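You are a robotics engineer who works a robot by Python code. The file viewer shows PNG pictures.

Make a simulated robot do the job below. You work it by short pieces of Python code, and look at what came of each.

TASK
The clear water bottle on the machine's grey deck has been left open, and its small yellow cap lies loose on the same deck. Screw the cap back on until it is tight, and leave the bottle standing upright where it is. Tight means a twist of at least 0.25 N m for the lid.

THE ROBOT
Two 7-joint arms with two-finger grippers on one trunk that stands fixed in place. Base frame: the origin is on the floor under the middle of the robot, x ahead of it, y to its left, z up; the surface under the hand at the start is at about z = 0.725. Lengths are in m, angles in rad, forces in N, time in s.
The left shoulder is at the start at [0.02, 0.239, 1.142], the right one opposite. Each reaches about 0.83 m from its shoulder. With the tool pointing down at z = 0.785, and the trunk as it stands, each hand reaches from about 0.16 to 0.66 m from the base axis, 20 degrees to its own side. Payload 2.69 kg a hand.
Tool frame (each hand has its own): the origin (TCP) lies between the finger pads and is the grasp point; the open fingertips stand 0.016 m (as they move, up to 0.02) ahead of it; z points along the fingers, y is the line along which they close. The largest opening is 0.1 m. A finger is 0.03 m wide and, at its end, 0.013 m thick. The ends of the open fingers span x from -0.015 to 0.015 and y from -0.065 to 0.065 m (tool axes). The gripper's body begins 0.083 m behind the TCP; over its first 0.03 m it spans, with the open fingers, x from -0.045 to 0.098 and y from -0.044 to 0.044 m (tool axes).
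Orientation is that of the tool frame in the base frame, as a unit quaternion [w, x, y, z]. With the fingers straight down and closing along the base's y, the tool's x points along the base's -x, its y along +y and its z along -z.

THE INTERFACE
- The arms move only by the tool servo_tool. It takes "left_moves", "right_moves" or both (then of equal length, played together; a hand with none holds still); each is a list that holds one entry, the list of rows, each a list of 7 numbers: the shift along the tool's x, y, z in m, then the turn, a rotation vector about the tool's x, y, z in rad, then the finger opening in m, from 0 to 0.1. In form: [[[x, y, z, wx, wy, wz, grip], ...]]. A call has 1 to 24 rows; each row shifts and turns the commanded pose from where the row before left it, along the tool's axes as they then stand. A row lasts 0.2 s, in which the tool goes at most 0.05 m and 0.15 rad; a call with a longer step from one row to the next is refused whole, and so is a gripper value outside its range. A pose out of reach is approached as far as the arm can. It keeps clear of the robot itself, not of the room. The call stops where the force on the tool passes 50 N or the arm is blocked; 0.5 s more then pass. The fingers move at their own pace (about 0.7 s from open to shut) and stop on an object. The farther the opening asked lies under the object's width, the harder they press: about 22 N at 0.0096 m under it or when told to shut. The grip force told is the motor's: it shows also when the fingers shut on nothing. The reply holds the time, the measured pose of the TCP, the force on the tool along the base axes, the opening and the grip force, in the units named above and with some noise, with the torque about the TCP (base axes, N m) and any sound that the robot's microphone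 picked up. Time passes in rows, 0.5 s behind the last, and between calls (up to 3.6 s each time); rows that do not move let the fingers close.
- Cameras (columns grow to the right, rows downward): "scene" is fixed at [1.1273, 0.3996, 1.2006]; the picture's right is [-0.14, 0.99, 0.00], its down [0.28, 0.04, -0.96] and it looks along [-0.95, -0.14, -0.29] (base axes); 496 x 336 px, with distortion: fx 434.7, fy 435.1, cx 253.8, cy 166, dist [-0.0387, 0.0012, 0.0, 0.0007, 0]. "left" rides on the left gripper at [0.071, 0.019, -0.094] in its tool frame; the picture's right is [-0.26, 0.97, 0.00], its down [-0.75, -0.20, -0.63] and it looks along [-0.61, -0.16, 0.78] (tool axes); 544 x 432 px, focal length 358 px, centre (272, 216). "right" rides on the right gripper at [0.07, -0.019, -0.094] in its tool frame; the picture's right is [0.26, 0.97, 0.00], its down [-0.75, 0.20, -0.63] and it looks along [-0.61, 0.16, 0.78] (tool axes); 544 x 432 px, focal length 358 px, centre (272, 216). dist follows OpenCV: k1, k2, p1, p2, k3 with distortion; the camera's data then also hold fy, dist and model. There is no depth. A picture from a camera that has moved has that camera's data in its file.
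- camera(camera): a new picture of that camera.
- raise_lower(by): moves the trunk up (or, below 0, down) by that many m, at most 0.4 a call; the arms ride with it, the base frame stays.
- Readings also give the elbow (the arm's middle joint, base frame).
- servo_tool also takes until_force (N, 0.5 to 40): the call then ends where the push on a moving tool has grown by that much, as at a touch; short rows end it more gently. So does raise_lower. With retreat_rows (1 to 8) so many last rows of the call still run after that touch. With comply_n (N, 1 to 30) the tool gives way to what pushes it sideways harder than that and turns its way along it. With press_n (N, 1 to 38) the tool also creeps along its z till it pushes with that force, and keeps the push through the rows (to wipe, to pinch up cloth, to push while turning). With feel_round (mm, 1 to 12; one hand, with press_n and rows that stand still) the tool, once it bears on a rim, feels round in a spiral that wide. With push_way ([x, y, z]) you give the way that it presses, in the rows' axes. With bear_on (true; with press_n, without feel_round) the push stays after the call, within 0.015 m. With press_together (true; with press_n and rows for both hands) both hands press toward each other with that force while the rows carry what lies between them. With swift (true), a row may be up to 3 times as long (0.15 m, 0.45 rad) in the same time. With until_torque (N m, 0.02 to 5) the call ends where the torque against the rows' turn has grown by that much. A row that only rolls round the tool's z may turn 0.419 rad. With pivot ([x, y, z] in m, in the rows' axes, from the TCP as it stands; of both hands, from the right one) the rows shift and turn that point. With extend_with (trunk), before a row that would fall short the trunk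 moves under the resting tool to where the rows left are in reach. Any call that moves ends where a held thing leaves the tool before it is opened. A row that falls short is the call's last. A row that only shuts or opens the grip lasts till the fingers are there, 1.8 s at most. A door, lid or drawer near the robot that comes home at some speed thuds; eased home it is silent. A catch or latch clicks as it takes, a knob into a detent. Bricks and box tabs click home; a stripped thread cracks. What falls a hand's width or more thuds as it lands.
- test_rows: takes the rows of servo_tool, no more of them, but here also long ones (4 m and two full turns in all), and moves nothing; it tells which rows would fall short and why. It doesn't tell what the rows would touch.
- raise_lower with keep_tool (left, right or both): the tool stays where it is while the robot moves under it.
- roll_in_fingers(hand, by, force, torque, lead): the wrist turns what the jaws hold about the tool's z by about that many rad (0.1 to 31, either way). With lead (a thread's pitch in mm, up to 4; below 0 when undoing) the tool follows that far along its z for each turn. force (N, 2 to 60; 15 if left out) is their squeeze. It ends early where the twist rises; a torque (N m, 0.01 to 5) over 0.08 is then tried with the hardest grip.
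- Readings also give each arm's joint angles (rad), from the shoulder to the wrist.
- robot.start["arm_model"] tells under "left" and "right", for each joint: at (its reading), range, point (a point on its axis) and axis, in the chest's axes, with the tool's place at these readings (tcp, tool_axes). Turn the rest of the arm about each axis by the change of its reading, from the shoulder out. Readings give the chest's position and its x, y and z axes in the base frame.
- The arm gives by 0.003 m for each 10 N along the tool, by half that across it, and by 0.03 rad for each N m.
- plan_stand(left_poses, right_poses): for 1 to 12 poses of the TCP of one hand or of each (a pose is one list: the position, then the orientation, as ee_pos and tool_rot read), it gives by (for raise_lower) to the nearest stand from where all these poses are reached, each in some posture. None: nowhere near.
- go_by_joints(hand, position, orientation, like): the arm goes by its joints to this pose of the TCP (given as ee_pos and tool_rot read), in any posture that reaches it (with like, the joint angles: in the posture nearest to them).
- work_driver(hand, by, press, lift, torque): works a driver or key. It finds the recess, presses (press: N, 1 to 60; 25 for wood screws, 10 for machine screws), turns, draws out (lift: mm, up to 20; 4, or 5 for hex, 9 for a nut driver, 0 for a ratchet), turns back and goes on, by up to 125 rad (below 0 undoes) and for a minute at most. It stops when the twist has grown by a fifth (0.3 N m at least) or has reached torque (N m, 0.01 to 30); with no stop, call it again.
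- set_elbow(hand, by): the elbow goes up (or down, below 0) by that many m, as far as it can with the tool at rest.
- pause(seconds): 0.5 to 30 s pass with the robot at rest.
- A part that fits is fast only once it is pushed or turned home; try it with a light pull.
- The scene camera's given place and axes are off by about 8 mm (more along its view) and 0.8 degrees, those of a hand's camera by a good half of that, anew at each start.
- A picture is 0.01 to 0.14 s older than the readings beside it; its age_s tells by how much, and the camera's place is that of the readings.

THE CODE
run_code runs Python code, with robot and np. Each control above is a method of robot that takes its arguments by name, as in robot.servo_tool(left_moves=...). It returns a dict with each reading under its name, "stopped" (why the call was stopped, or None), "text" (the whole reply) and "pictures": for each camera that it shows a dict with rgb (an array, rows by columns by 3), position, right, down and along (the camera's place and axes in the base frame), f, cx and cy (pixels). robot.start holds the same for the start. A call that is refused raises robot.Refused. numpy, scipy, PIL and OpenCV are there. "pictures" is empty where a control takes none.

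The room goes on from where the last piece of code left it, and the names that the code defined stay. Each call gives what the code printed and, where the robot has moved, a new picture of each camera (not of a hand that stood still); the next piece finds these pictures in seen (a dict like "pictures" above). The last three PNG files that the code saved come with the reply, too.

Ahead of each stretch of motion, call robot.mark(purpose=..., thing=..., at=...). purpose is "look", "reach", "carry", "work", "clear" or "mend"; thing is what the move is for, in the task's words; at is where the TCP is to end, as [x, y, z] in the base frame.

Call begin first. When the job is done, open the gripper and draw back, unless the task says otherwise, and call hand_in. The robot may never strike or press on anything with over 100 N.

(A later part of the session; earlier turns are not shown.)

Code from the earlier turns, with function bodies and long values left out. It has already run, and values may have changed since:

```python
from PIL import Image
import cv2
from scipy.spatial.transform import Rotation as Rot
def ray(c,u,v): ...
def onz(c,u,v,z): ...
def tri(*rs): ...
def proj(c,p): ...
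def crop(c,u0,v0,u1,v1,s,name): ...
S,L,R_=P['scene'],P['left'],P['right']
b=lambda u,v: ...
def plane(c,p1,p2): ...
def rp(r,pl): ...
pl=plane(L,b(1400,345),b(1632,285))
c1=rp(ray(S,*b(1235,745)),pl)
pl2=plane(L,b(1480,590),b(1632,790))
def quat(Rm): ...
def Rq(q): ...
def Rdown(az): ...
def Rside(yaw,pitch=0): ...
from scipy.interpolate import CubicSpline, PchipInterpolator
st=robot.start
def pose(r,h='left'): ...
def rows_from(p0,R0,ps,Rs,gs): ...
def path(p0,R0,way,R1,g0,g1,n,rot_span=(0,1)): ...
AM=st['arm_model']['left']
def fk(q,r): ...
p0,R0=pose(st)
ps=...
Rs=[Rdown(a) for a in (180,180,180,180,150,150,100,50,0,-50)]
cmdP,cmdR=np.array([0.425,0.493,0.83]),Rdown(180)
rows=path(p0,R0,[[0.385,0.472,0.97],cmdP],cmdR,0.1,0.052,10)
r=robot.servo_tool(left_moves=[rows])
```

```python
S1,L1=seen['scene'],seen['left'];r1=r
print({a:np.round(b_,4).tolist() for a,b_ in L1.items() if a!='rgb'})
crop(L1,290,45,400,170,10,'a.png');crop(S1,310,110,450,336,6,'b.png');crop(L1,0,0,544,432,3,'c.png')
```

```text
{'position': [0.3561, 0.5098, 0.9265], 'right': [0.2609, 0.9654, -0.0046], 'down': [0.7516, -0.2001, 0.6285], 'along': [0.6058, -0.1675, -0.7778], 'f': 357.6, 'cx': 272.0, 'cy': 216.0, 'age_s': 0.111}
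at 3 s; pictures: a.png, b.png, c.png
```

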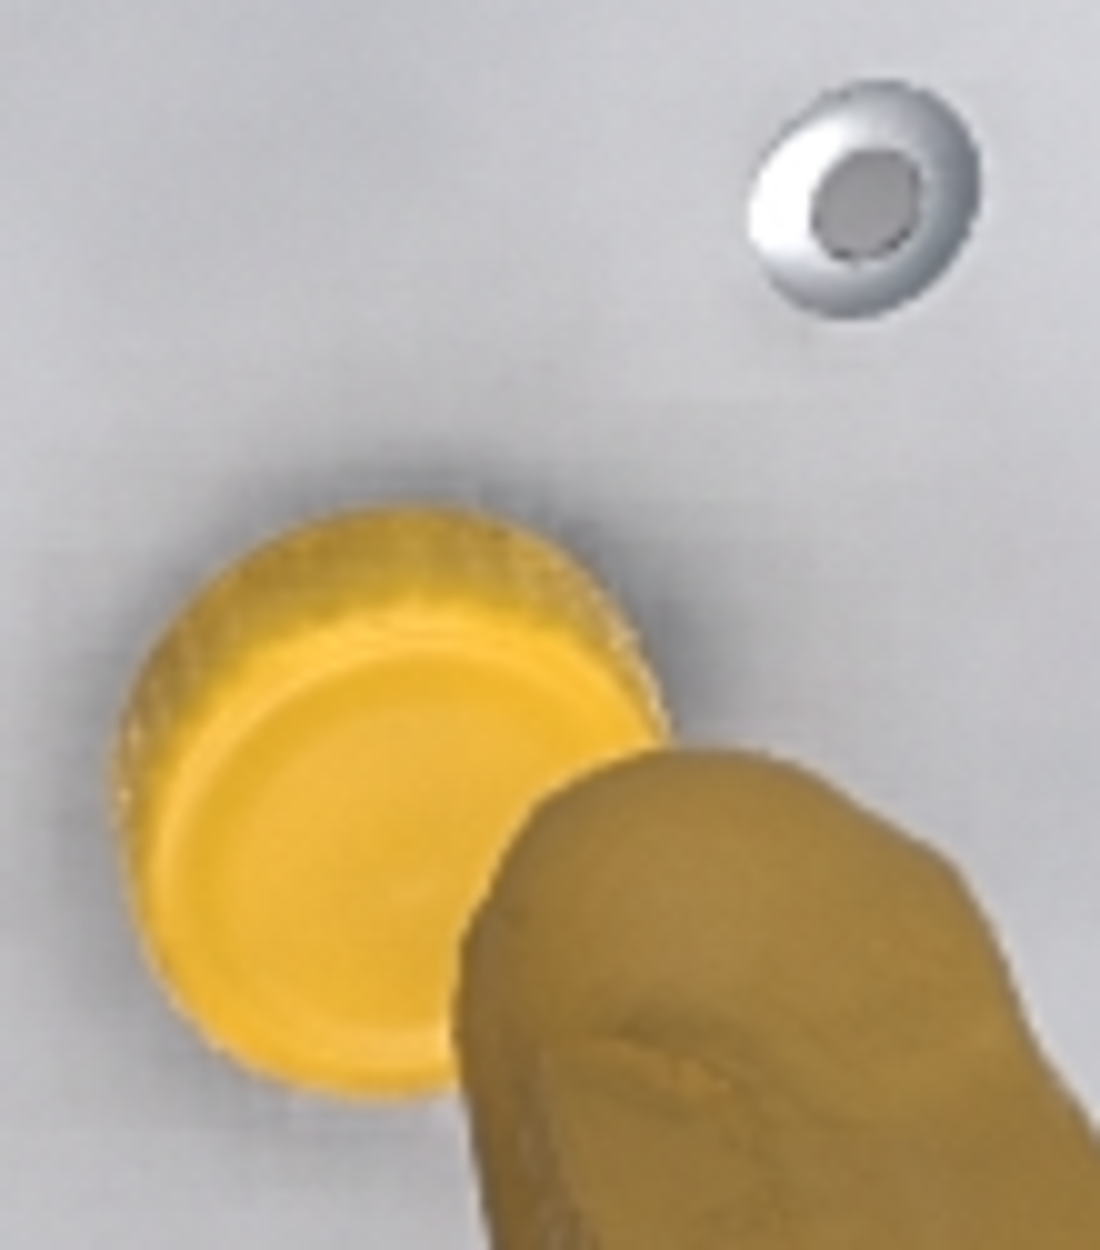

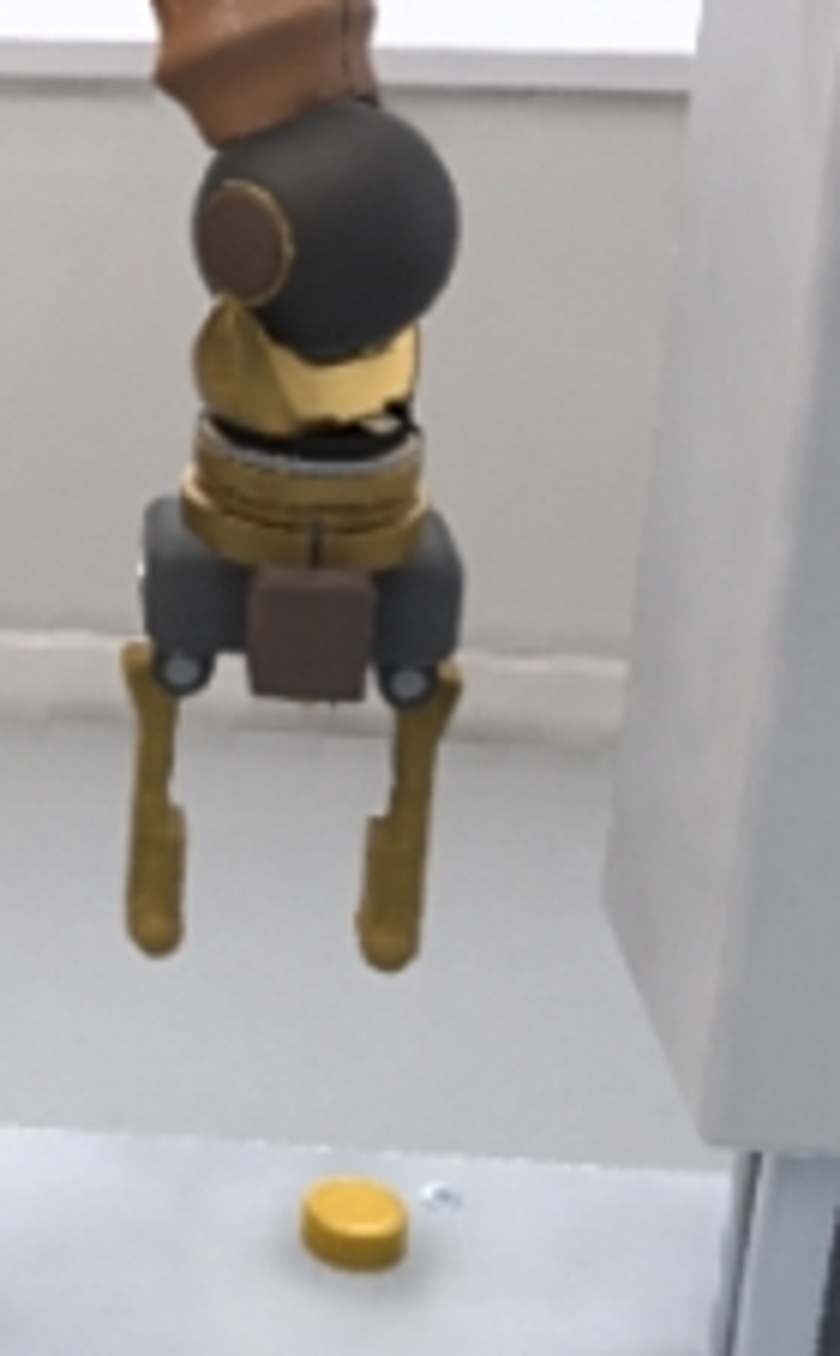

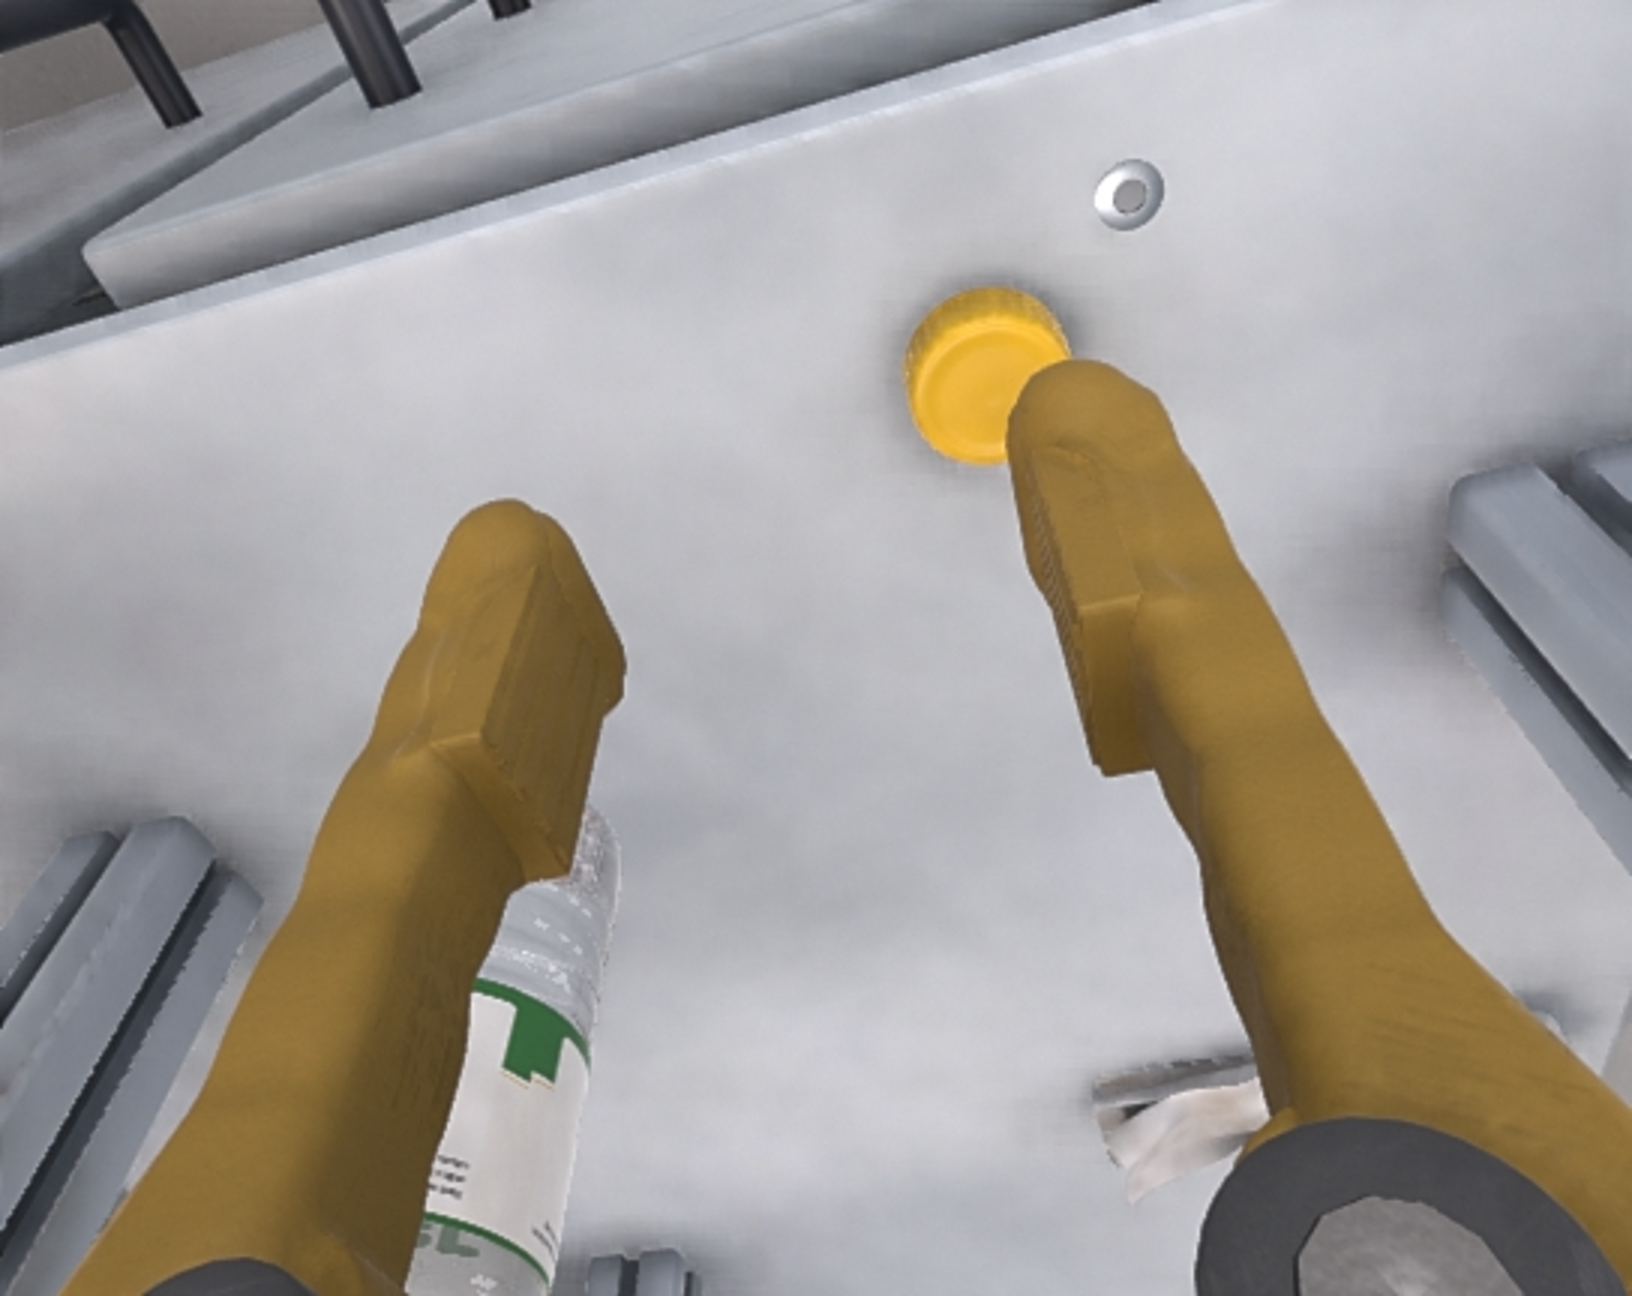

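```python
from PIL import ImageDraw
def sheet(items,name,h=12,s=14,cols=4):
    W=(2*h+1)*s;n=len(items);im=Image.new('RGB',(cols*(W+6),((n+cols-1)//cols)*(W+6)),'white')
    for i,(c,u,v) in enumerate(items):
        M=np.array([[s,0,W/2-.5-s*u],[0,s,W/2-.5-s*v]],float)
        t=cv2.warpAffine(c['rgb'],M,(W,W),flags=cv2.INTER_CUBIC).astype(float)
        lo,hi=np.percentile(t,1),np.percentile(t,99.5);t=np.clip((t-lo)/(hi-lo),0,1)**0.8*255
        t=Image.fromarray(t.astype(np.uint8));d=ImageDraw.Draw(t);m=W/2-.5
        d.line([m-8,m,m+8,m],fill='red');d.line([m,m-8,m,m+8],fill='red');d.text((3,3),f'{i}: {u:.1f},{v:.1f}',fill='blue')
        im.paste(t,((i%cols)*(W+6),(i//cols)*(W+6)))
    im.save(name)
it=[(L1,*b(482,738)),(L1,*b(1085,607)),(L1,*b(568,876)),(L1,*b(1105,776)),(L,*b(332,775)),(L,*b(1268,580)),(L,*b(437,903)),(L,*b(1268,752)),
(L1,*b(430,745)),(L1,*b(1140,596)),(L,*b(282,790)),(L,*b(1338,573)),(L,*b(1136,233)),(L1,*b(1129,196)),(L,*b(1079,313)),(L1,*b(996,392))]
sheet(it,'a.png')
```

```text
at 3 s; pictures: a.png
```

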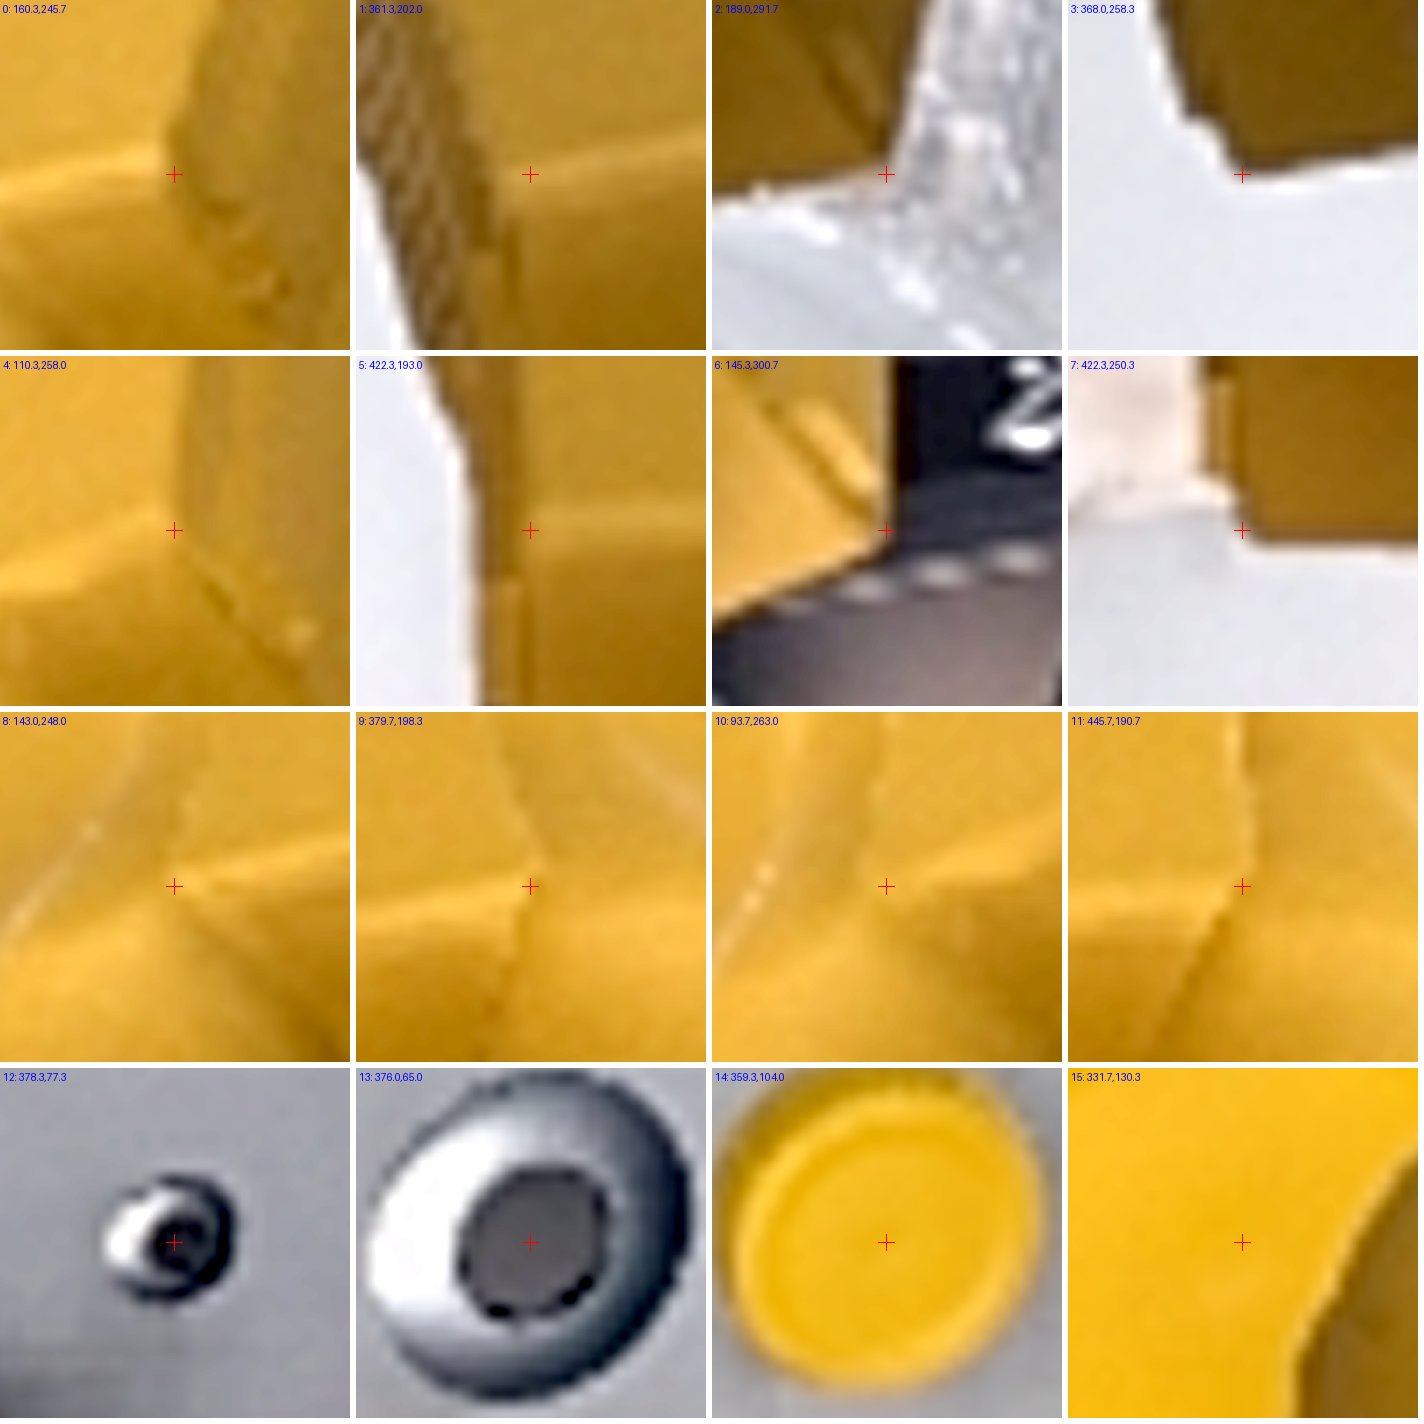

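```python
from scipy.optimize import least_squares
def axes(c): return np.c_[c['right'],c['down'],c['along']]
def mount(c,r,h):
    p,R=pose(r,h);return R.T@(np.array(c['position'])-p),R.T@axes(c)
print(mount(L,st,'left'),mount(L1,r1,'left'))
```

```text
(array([ 0.06874871,  0.01881282, -0.09628844]), array([[-2.58552796e-01, -7.50212135e-01, -6.08499355e-01],
       [ 9.66013199e-01, -2.01296966e-01, -1.62275161e-01],
       [-7.00448769e-04, -6.29883103e-01,  7.76719355e-01]])) (array([ 0.06948912,  0.01850544, -0.09716003]), array([[-0.26091245, -0.7490808 , -0.60890701],
       [ 0.96540623, -0.2013596 , -0.1659465 ],
       [ 0.00162557, -0.6310999 ,  0.77570403]]))
at 3 s; pictures: none, as the robot has not moved
```

```python
def orth(M): u,_,vt=np.linalg.svd(M);return u@vt
mts=[mount(L,st,'left'),mount(L1,r1,'left')]
mp=np.mean([m[0] for m in mts],0);mR=orth(np.mean([m[1] for m in mts],0))
def toolpose(c):
    R=orth(axes(c))@mR.T;return np.array(c['position'])-R@mp,R
def adj(c,d):
    A=orth(axes(c));c2=dict(c);c2['position']=np.array(c['position'])+A@d[:3];A2=A@Rot.from_rotvec(d[3:]).as_matrix()
    c2['right'],c2['down'],c2['along']=A2.T;return c2
TC=dict(position=mp,right=mR[:,0],down=mR[:,1],along=mR[:,2],f=357.6,cx=272.,cy=216.)
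cams=dict(S=(S,0),L=(L,1),L1=(L1,1),R=(R_,2),T=(TC,1))
cz=lambda u,v,u0,v0,s:(u0+(u+.5)/s-.5,v0+(v+.5)/s-.5)
LM={'cap':dict(S=cz(1142,960,255,215,10),L=(359.5,103.9),L1=(331.3,129.3)),
'screw':dict(S=b(1151,929),L=(378.6,77.4),L1=(376.2,65.0)),
'mouth':dict(S=cz(297,140,255,215,10),L=cz(368,1272,235,160,10)),
'ring':dict(S=cz(298,232,255,215,10),L=cz(368,1187,235,160,10)),
'water':dict(S=cz(285,588,255,215,10),L=cz(371,835,235,160,10)),
'pct':dict(S=b(797,556),L=b(690,938)),'pcb':dict(S=b(796,667),L=b(704,800)),
'pot':dict(S=b(358,541),R=b(862,533)),'pob':dict(S=b(367,646),R=b(860,432)),
'screw2':dict(L=b(239,466),R=b(902,20))}
SIG={'pct':1.,'pcb':1.,'pot':1.2,'pob':1.2,'screw2':1.}
pads=[[(159.8,245.3),(360.0,202.5),(189.0,291.2),(367.5,258.5)],[(110.3,257.7),(421.8,193.2),(145.3,301.5),(422.2,251.2)]]
# scene views of fingertip ball centres (left,right) and hinge centres
sf=[(L,cz(177,938,280,0,10),cz(807,950,280,0,10),0),(L1,cz(156,928,310,110,6),cz(389,943,310,110,6),0)]
sh=[(L,cz(334,482,280,0,10),cz(692,484,280,0,10)),(L1,cz(181,669,310,110,6),cz(408,681,310,110,6))]
def solveBA(verbose=True):
    names=list(LM)
    x0=np.r_[np.zeros(18),np.concatenate([tri(*[ray(cams[k][0],*uv) for k,uv in LM[n].items()])[0] for n in names]),np.tile([0.01,0.03,-0.02],len(pads)),[0.015,0.032,-0.075],np.tile([0.04,0.012],len(sf))]
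    def res(x,show=False):
        D=x[:18].reshape(3,6);C={k:adj(c,D[i]) for k,(c,i) in cams.items()}
        out=list(D[0]/[.005,.005,.008,.009,.009,.009])+list(D[1]/[.003,.003,.004,.005,.005,.005])+list(D[2]/[.003,.003,.004,.005,.005,.005]);i=18
        for n in names:
            p=x[i:i+3];i+=3
            e={k:(proj(C[k],p)-uv) for k,uv in LM[n].items()}
            for v in e.values(): out+=list(v/SIG.get(n,.5))
            if show: print(n,p.round(4),{k:v.round(1).tolist() for k,v in e.items()})
        for pd in pads:
            a,w,z=x[i:i+3];i+=3
            e=[proj(C['T'],[sx*a,sy*w,z])-uv for (sx,sy),uv in zip([(1,-1),(1,1),(-1,-1),(-1,1)],pd)]
            out+=list(np.ravel(e)/0.8)
            if show: print('pad',np.round([a,w,z],4),np.round(e,1).tolist())
        a,w,z=x[i:i+3];i+=3
        for c,ul,ur in sh:
            p,R=toolpose(c);e=[proj(C['S'],p+R@[-a,-w,z])-ul,proj(C['S'],p+R@[-a,w,z])-ur];out+=list(np.ravel(e)/.4)
            if show: print('hinge',np.round([a,w,z],4),np.round(e,1).tolist())
        out.append((a-0.018)/0.005)
        for j,(c,ul,ur,_) in enumerate(sf):
            w,z=x[i:i+2];i+=2
            p,R=toolpose(c);e=[proj(C['S'],p+R@[-0.004,-w,z])-ul,proj(C['S'],p+R@[-0.004,w,z])-ur];out+=list(np.ravel(e)/.5)
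            out.append((z-[0.0085,0.012][j])/0.001)
            if show: print('tip',np.round([w,z],4),np.round(e,1).tolist())
        return np.array(out)
    s=least_squares(res,x0,x_scale=0.001);res(s.x,verbose)
    cov=np.linalg.inv(s.jac.T@s.jac);sd=np.sqrt(np.diag(cov))
    D=s.x[:18].reshape(3,6)
    if verbose: print(D.round(4),sd[:18].reshape(3,6).round(4),sd[18:30].round(4),adj(TC,D[1])['position'])
    return D,{n:s.x[18+3*j:21+3*j] for j,n in enumerate(names)}
D,X=solveBA()
```

```text
cap [0.4485 0.5198 0.7391] {'S': [0.4, 0.0], 'L': [0.2, -0.2], 'L1': [-0.2, 0.1]}
screw [0.4244 0.5492 0.7276] {'S': [-0.0, 0.0], 'L': [-0.3, 0.1], 'L1': [0.1, -0.0]}
mouth [0.5528 0.3702 0.9386] {'S': [0.1, 0.0], 'L': [-0.1, 0.0]}
ring [0.5539 0.3701 0.9244] {'S': [-0.3, -0.1], 'L': [0.2, -0.1]}
water [0.5528 0.3698 0.8641] {'S': [0.1, 0.0], 'L': [-0.1, 0.0]}
pct [0.5178 0.3378 0.9933] {'S': [-0.1, -0.1], 'L': [0.1, -0.0]}
pcb [0.5167 0.3373 0.9318] {'S': [-0.3, -0.1], 'L': [0.2, -0.1]}
pot [0.5154 0.1002 0.9905] {'S': [-0.7, 0.0], 'R': [0.4, -0.1]}
pob [0.5148 0.1009 0.9298] {'S': [0.2, -0.0], 'R': [-0.1, 0.0]}
screw2 [0.4239 0.0994 0.7261] {'L': [-0.1, -0.1], 'R': [0.0, 0.1]}
pad [ 0.0103  0.0278 -0.0216] [[-0.4, -0.5], [-0.3, 0.6], [0.1, -0.1], [0.3, -0.0]]
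pad [ 0.0103  0.0426 -0.0227] [[0.3, -0.1], [0.0, -0.0], [-0.2, 0.1], [0.2, 0.1]]
hinge [ 0.0119  0.0318 -0.0755] [[0.0, -0.1], [0.2, -0.0]]
hinge [ 0.0119  0.0318 -0.0755] [[0.1, 0.1], [-0.0, 0.0]]
tip [0.058  0.0082] [[0.0, 0.1], [0.0, 0.0]]
tip [0.0343 0.0123] [[-0.2, -0.0], [-0.2, -0.1]]
[[ 0.0017 -0.0017 -0.0168  0.0049  0.0118  0.0057]
 [ 0.0019 -0.0015  0.002   0.0044 -0.0006  0.0016]
 [ 0.0019  0.0004  0.0005 -0.0009  0.0015  0.0002]] [[0.0033 0.0039 0.0028 0.0047 0.0043 0.0018]
 [0.0002 0.0021 0.0024 0.0015 0.0015 0.0019]
 [0.002  0.0026 0.0037 0.0043 0.0046 0.005 ]] [0.0018 0.0007 0.0016 0.0019 0.0009 0.0017 0.0022 0.0007 0.0015 0.0021
 0.0007 0.0015] [ 0.06851205  0.02049051 -0.09424954]
at 3 s; pictures: none, as the robot has not moved
```

```python
Sa,La,L1a=adj(S,D[0]),adj(L,D[1]),adj(L1,D[1])
pl=plane(La,b(1400,345),b(1632,285))
c1=rp(ray(Sa,*cz(603,890,310,110,6)),pl);print('box bottom front corner',c1,'back',rp(ray(Sa,*cz(703,1140,310,110,6)),(c1,np.array([0,0,1.]))))
print('leg',[onz(L1a,*b(*q),0.725).round(3) for q in [(1452,490),(1445,600),(1535,463)]])
print('orange',tri(ray(Sa,*b(759,425)),ray(La,*b(570,1105))),tri(ray(Sa,*b(760,515)),ray(La,*b(596,955))))
def overlay(c,circs,box,s,name):
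    u0,v0,u1,v1=box
    im=Image.fromarray(c['rgb'][v0:v1,u0:u1]).resize(((u1-u0)*s,(v1-v0)*s),Image.BICUBIC);d=ImageDraw.Draw(im)
    for cc in circs:
        p,rad=cc[:2];Rm=cc[2] if len(cc)>2 else np.eye(3)
        for a in np.linspace(0,2*np.pi,60):
            u,v=proj(c,np.array(p)+Rm@[rad*np.cos(a),rad*np.sin(a),0]);u=(u-u0+.5)*s;v=(v-v0+.5)*s
            d.ellipse([u-1.5,v-1.5,u+1.5,v+1.5],fill='red')
    im.save(name)
cp=X['cap']
overlay(L1a,[(cp-[0,0,.001],0.015),(cp-[0,0,.014],0.015)],(290,85,375,165),10,'a.png')
overlay(Sa,[(cp-[0,0,.001],0.015),(cp-[0,0,.014],0.015),([.553,.370,.9386],.012),([.553,.370,.9244],.0155),([.553,.370,.864],.03)],(255,215,395,336),10,'b.png')
overlay(La,[([.553,.370,.9386],.012),([.553,.370,.9244],.0155),([.553,.370,.864],.03),([.553,.370,.727],.027)],(235,160,310,305),8,'c.png')
```

```text
box bottom front corner [0.44472037 0.58114342 0.84650781] back [0.57101314 0.57911282 0.84650781]
leg [array([0.504, 0.61 , 0.725]), array([0.534, 0.611, 0.725]), array([0.501, 0.626, 0.725])]
orange (array([0.5004, 0.316 , 1.057 ]), [0.0004, 0.0004]) (array([0.4989, 0.3159, 1.0088]), [0.0008, 0.0008])
at 3 s; pictures: a.png, b.png, c.png
```

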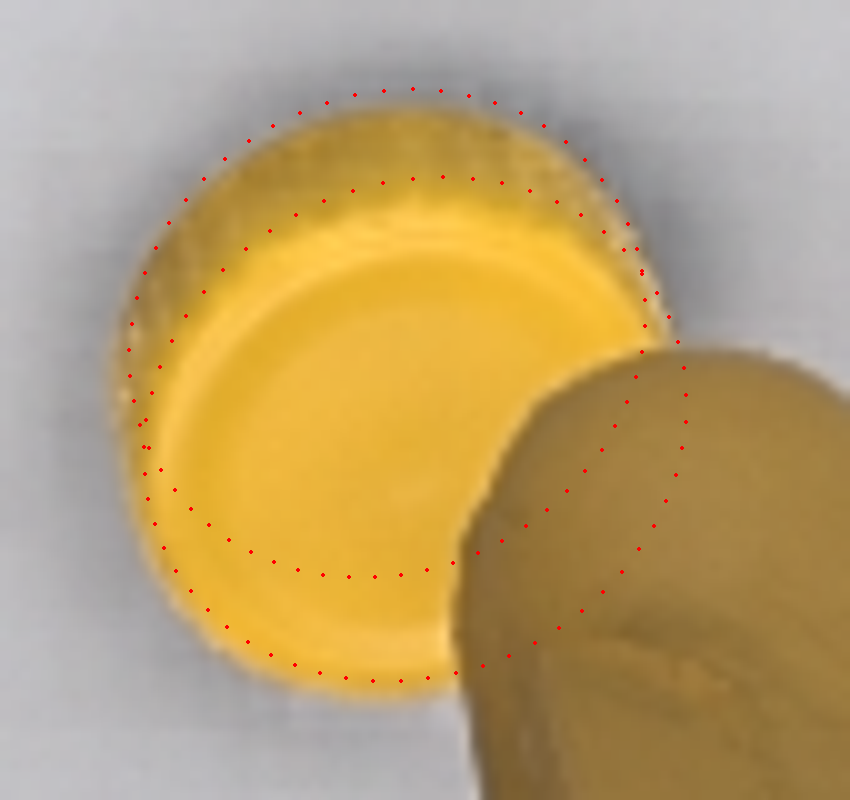

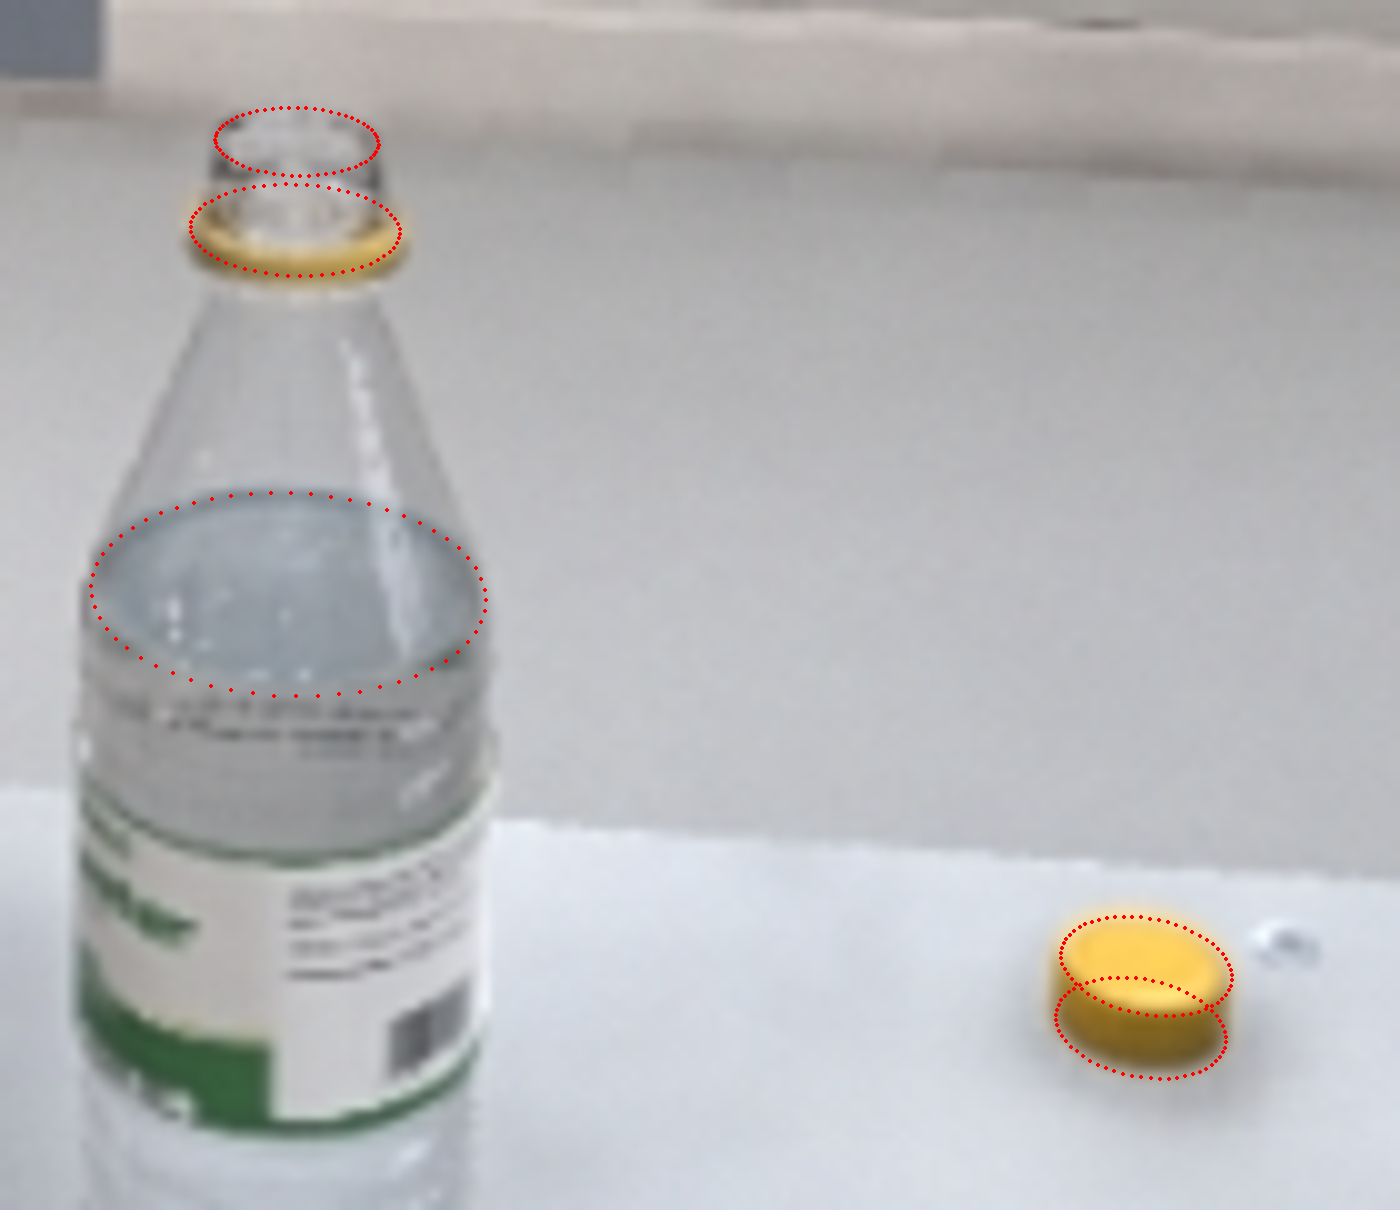

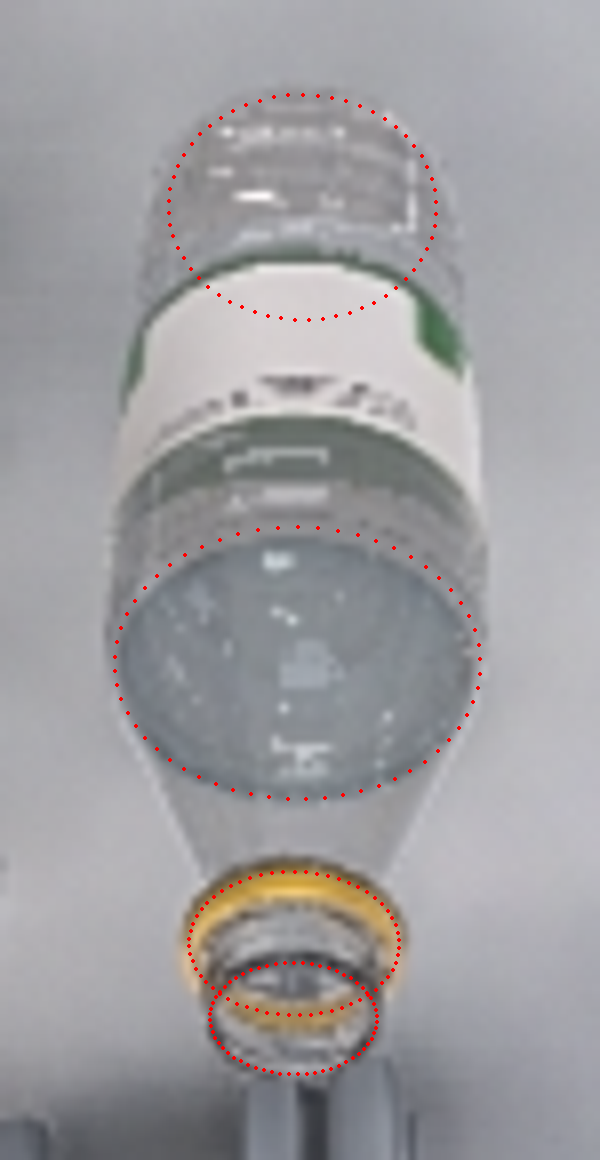

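```python
robot.mark(purpose='reach',thing='small yellow cap',at=[0.449,0.519,0.7465])
def go(way,R1,g0,g1,n,rot_span=(0,1),**kw):
    global cmdP,cmdR
    rows=path(cmdP,cmdR,way,R1,g0,g1,n,rot_span)
    r=robot.servo_tool(left_moves=[rows],**kw);cmdP,cmdR=np.array(way[-1],float),R1
    return r
def show(r):
    print('\n'.join(l for l in r['text'].split('\n') if not l.startswith(('right_','chest','trunk'))))
r2=go([[0.445,0.516,0.785],[0.449,0.520,0.762]],Rdown(180),0.052,0.046,5);show(r2)
```

```text
time: 5.1
left_ee_pos: [0.4477, 0.5191, 0.7609]
left_tool_rot: [0.0, -0.001, 1.0, -0.002]
left_ft_force: [-0.6, 0.3, 0.1]
left_moment: [0.01, -0.03, -0.02]
left_gripper_width: 0.0457
left_grip_force: 0.0
left_joint angles: [1.915, 0.483, -0.307, 1.326, 0.279, -0.553, -0.789]
left_elbow: [0.2952, 0.3975, 1.2093]
left joints allow a turn about the tool's z of: [2.967, -4.189]
at 5 s; pictures: scene, left
```

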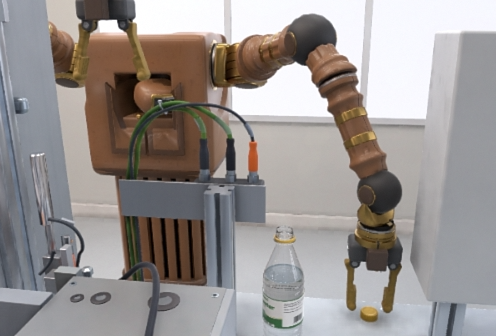

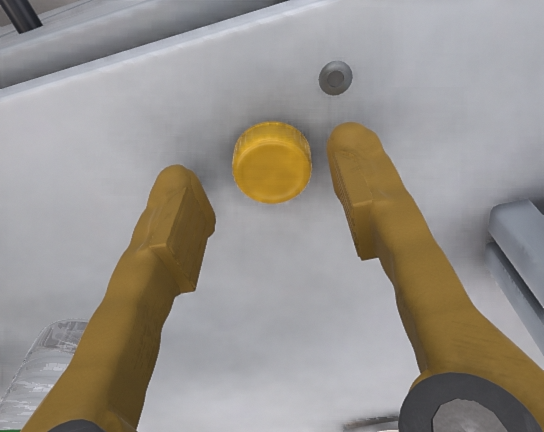

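```python
S2,L2=seen['scene'],seen['left']
print(toolpose(L2),mount(L2,r2,'left'))
def yellow_outline(c,seed,box,excl=None):
    u0,v0,u1,v1=box;s=6
    im=cv2.resize(c['rgb'][v0:v1,u0:u1],None,fx=s,fy=s,interpolation=cv2.INTER_CUBIC).astype(float)
    B=im[...,2];bg=np.percentile(B,70);thr=(np.percentile(B,5)+bg)/2
    m=(B<thr).astype(np.uint8);n,lab=cv2.connectedComponents(m);k=lab[int((seed[1]-v0)*s),int((seed[0]-u0)*s)]
    cs,_=cv2.findContours((lab==k).astype(np.uint8),cv2.RETR_EXTERNAL,cv2.CHAIN_APPROX_NONE);q=max(cs,key=len)[:,0,:].astype(float)
    q=(q+.5)/s-.5+[u0,v0]
    return q[::max(1,len(q)//80)]
o2=yellow_outline(L2,(272,170),(222,112,322,214))
def cyl_res(c,pts,ctr,rad,h,Rm=np.eye(3),ch=0.0012):
    a=np.linspace(0,2*np.pi,120,endpoint=False);Q=[]
    for rr,z in ((rad,0),(rad,h-ch),(rad-ch,h)):
        Q+=[proj(c,ctr+Rm@[rr*np.cos(t),rr*np.sin(t),z]) for t in a]
    H=cv2.convexHull(np.array(Q,np.float32)*20)
    return np.array([cv2.pointPolygonTest(H,(float(u*20),float(v*20)),True)/20 for u,v in pts])
L2a=adj(L2,D[1])
for zd in (0.725,0.7265,0.728):
    s=least_squares(lambda x:cyl_res(L2a,o2,np.array([x[0],x[1],zd]),x[2],x[3]),[0.449,0.519,0.015,0.012],diff_step=1e-3,x_scale=.001);print(zd,s.x.round(4),np.std(s.fun))
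sheet([(L2,336.3,78.7),(L2,272.5,172),(L2,165.5,244.5),(L2,353.5,203.5),(L2,195,290.5),(L2,361,259.5),(S2,351,305),(S2,387,308)],'a.png')
crop(S2,330,230,420,336,10,'b.png');crop(L2,140,100,400,300,5,'c.png')
```

```text
(array([0.44742342, 0.51892594, 0.7611721 ]), array([[-9.99993468e-01, -3.23728707e-03, -1.60716681e-03],
       [-3.23664727e-03,  9.99994682e-01, -4.00533619e-04],
       [ 1.60845490e-03, -3.95329171e-04, -9.99998628e-01]])) (array([ 0.06926365,  0.01805002, -0.0971727 ]), array([[-0.25853248, -0.75089878, -0.60767689],
       [ 0.96598194, -0.20261779, -0.16060598],
       [-0.00266496, -0.62849756,  0.77774621]]))
0.725 [0.4496 0.5203 0.0154 0.0122] 0.6979524576680326
0.7265 [0.4488 0.5205 0.0152 0.0121] 0.6979517471780641
0.728 [0.448  0.5207 0.015  0.012 ] 0.6979529172357454
at 5 s; pictures: a.png, b.png, c.png
```

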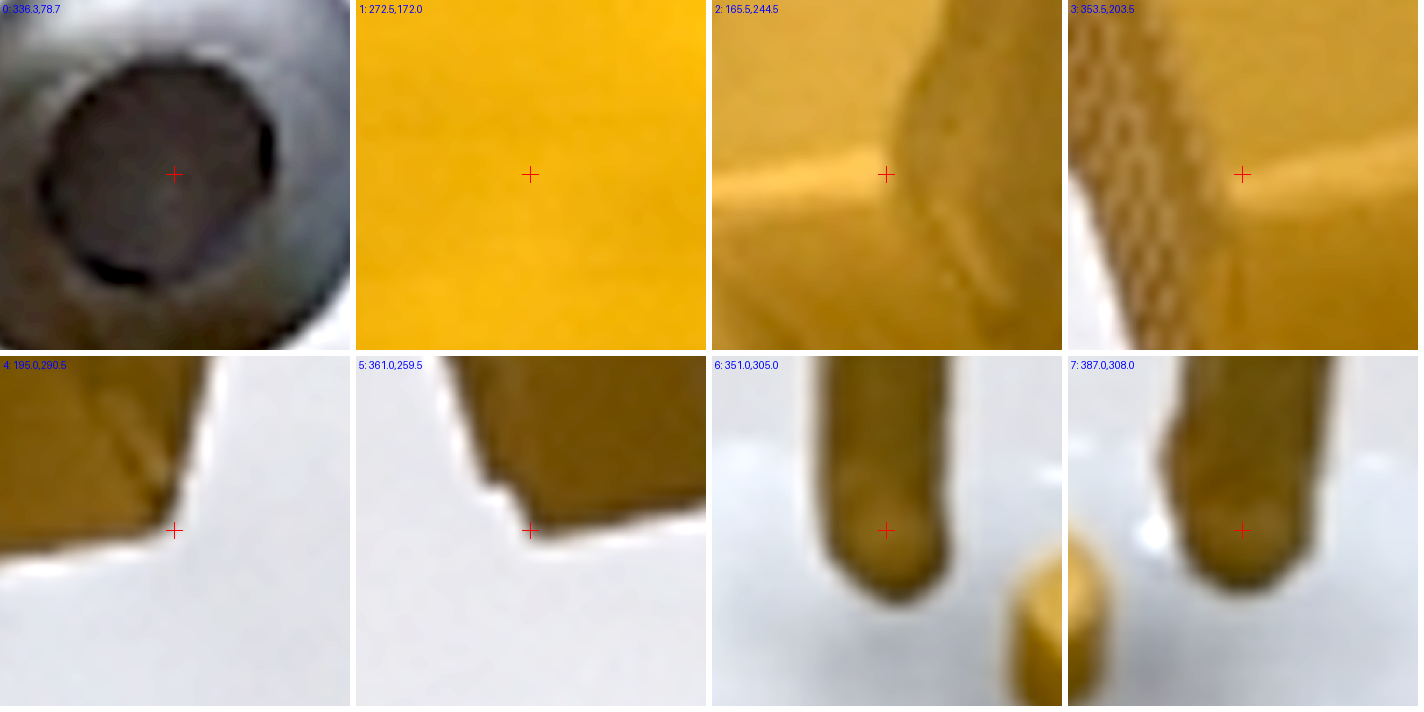

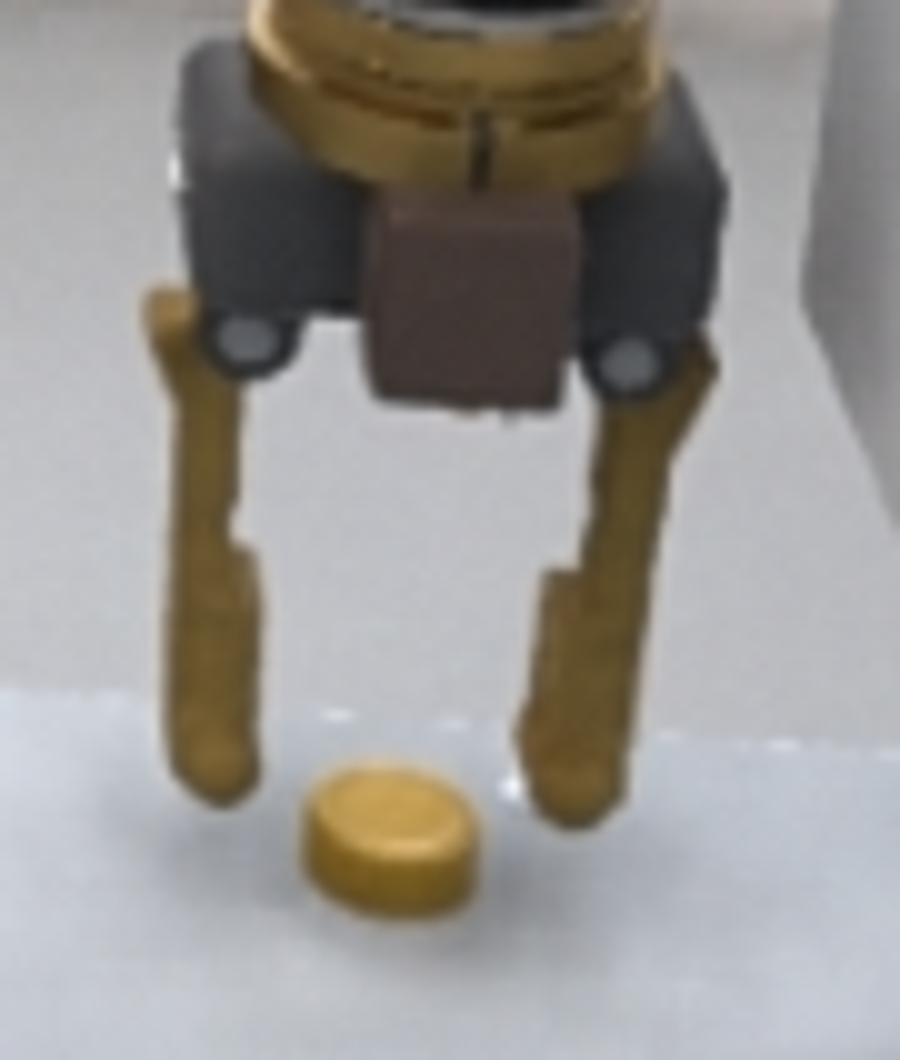

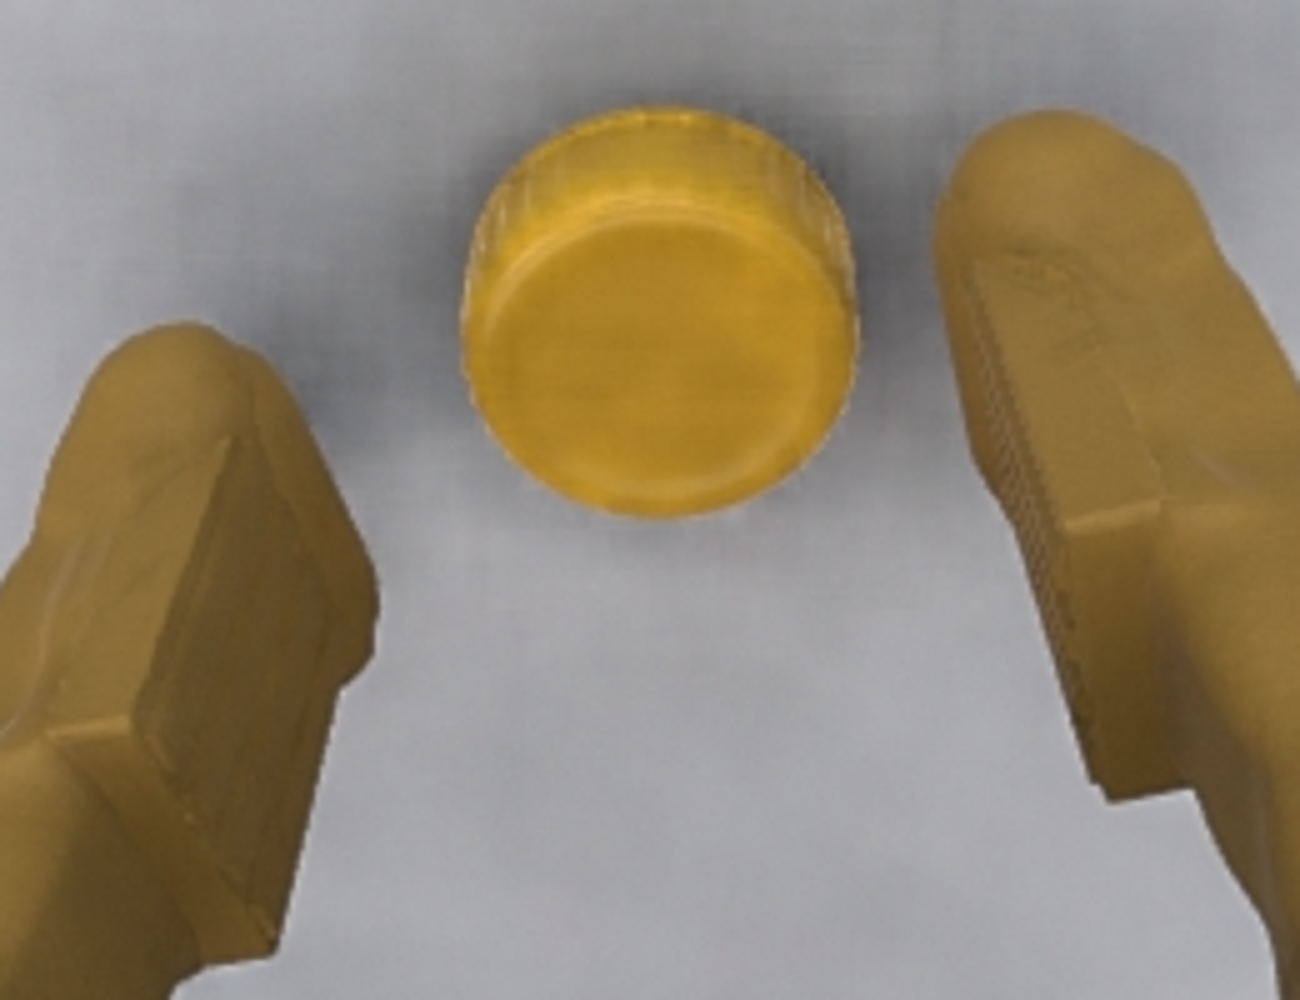

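```python
robot.mark(purpose='reach',thing='small yellow cap',at=[0.449,0.520,0.746])
r3=go([cmdP+[0.0015,0.001,-0.0152]],Rdown(180),0.046,0.042,5,until_force=3);show(r3);print(r3['stopped'])
```

```text
time: 6.5
left_ee_pos: [0.4481, 0.5188, 0.746]
left_tool_rot: [-0.001, 0.0, 1.0, -0.003]
left_ft_force: [1.1, 0.3, -0.4]
left_moment: [-0.02, -0.02, 0.01]
left_gripper_width: 0.0427
left_grip_force: 0.1
left_joint angles: [1.864, 0.494, -0.284, 1.283, 0.283, -0.555, -0.789]
left_elbow: [0.2961, 0.3988, 1.1973]
left joints allow a turn about the tool's z of: [2.967, -4.189]
None
at 6 s; pictures: scene, left
```

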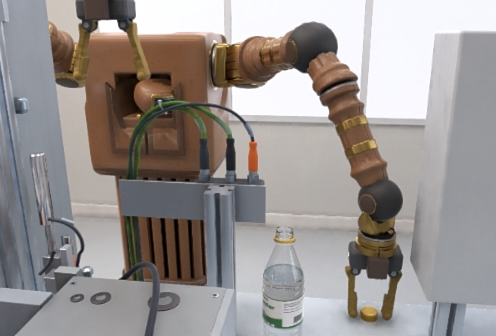

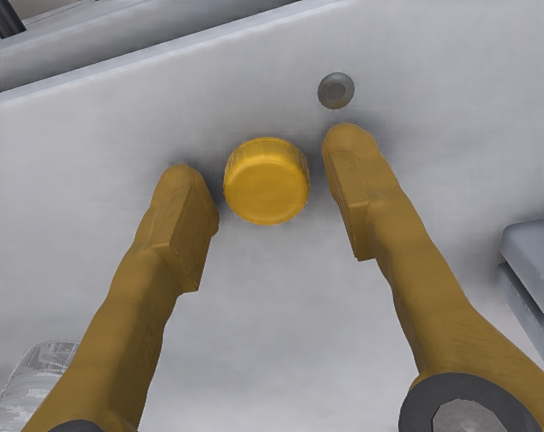

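```python
S3,L3=seen['scene'],seen['left']
print(toolpose(L3))
o3=yellow_outline(L3,(267,185),(220,127,316,235))
L3a=adj(L3,D[1])
for zd in (0.725,0.7265):
    s=least_squares(lambda x:cyl_res(L3a,o3,np.array([x[0],x[1],zd]),x[2],x[3]),[0.449,0.519,0.015,0.012],diff_step=1e-3,x_scale=.001,loss='soft_l1',f_scale=.3);print(zd,s.x.round(4),np.std(s.fun))
crop(S3,335,280,405,336,14,'b.png');crop(L3,140,100,400,300,5,'c.png')
```

```text
(array([0.45043292, 0.51953256, 0.74677363]), array([[-0.99999048, -0.00265593, -0.00346237],
       [-0.00264908,  0.99999453, -0.00197995],
       [ 0.00346761, -0.00197076, -0.99999205]]))
0.725 [0.4523 0.5187 0.0159 0.0108] 1.433623747836854
0.7265 [0.4514 0.519  0.0157 0.0106] 1.4336941962846876
at 6 s; pictures: b.png, c.png
```

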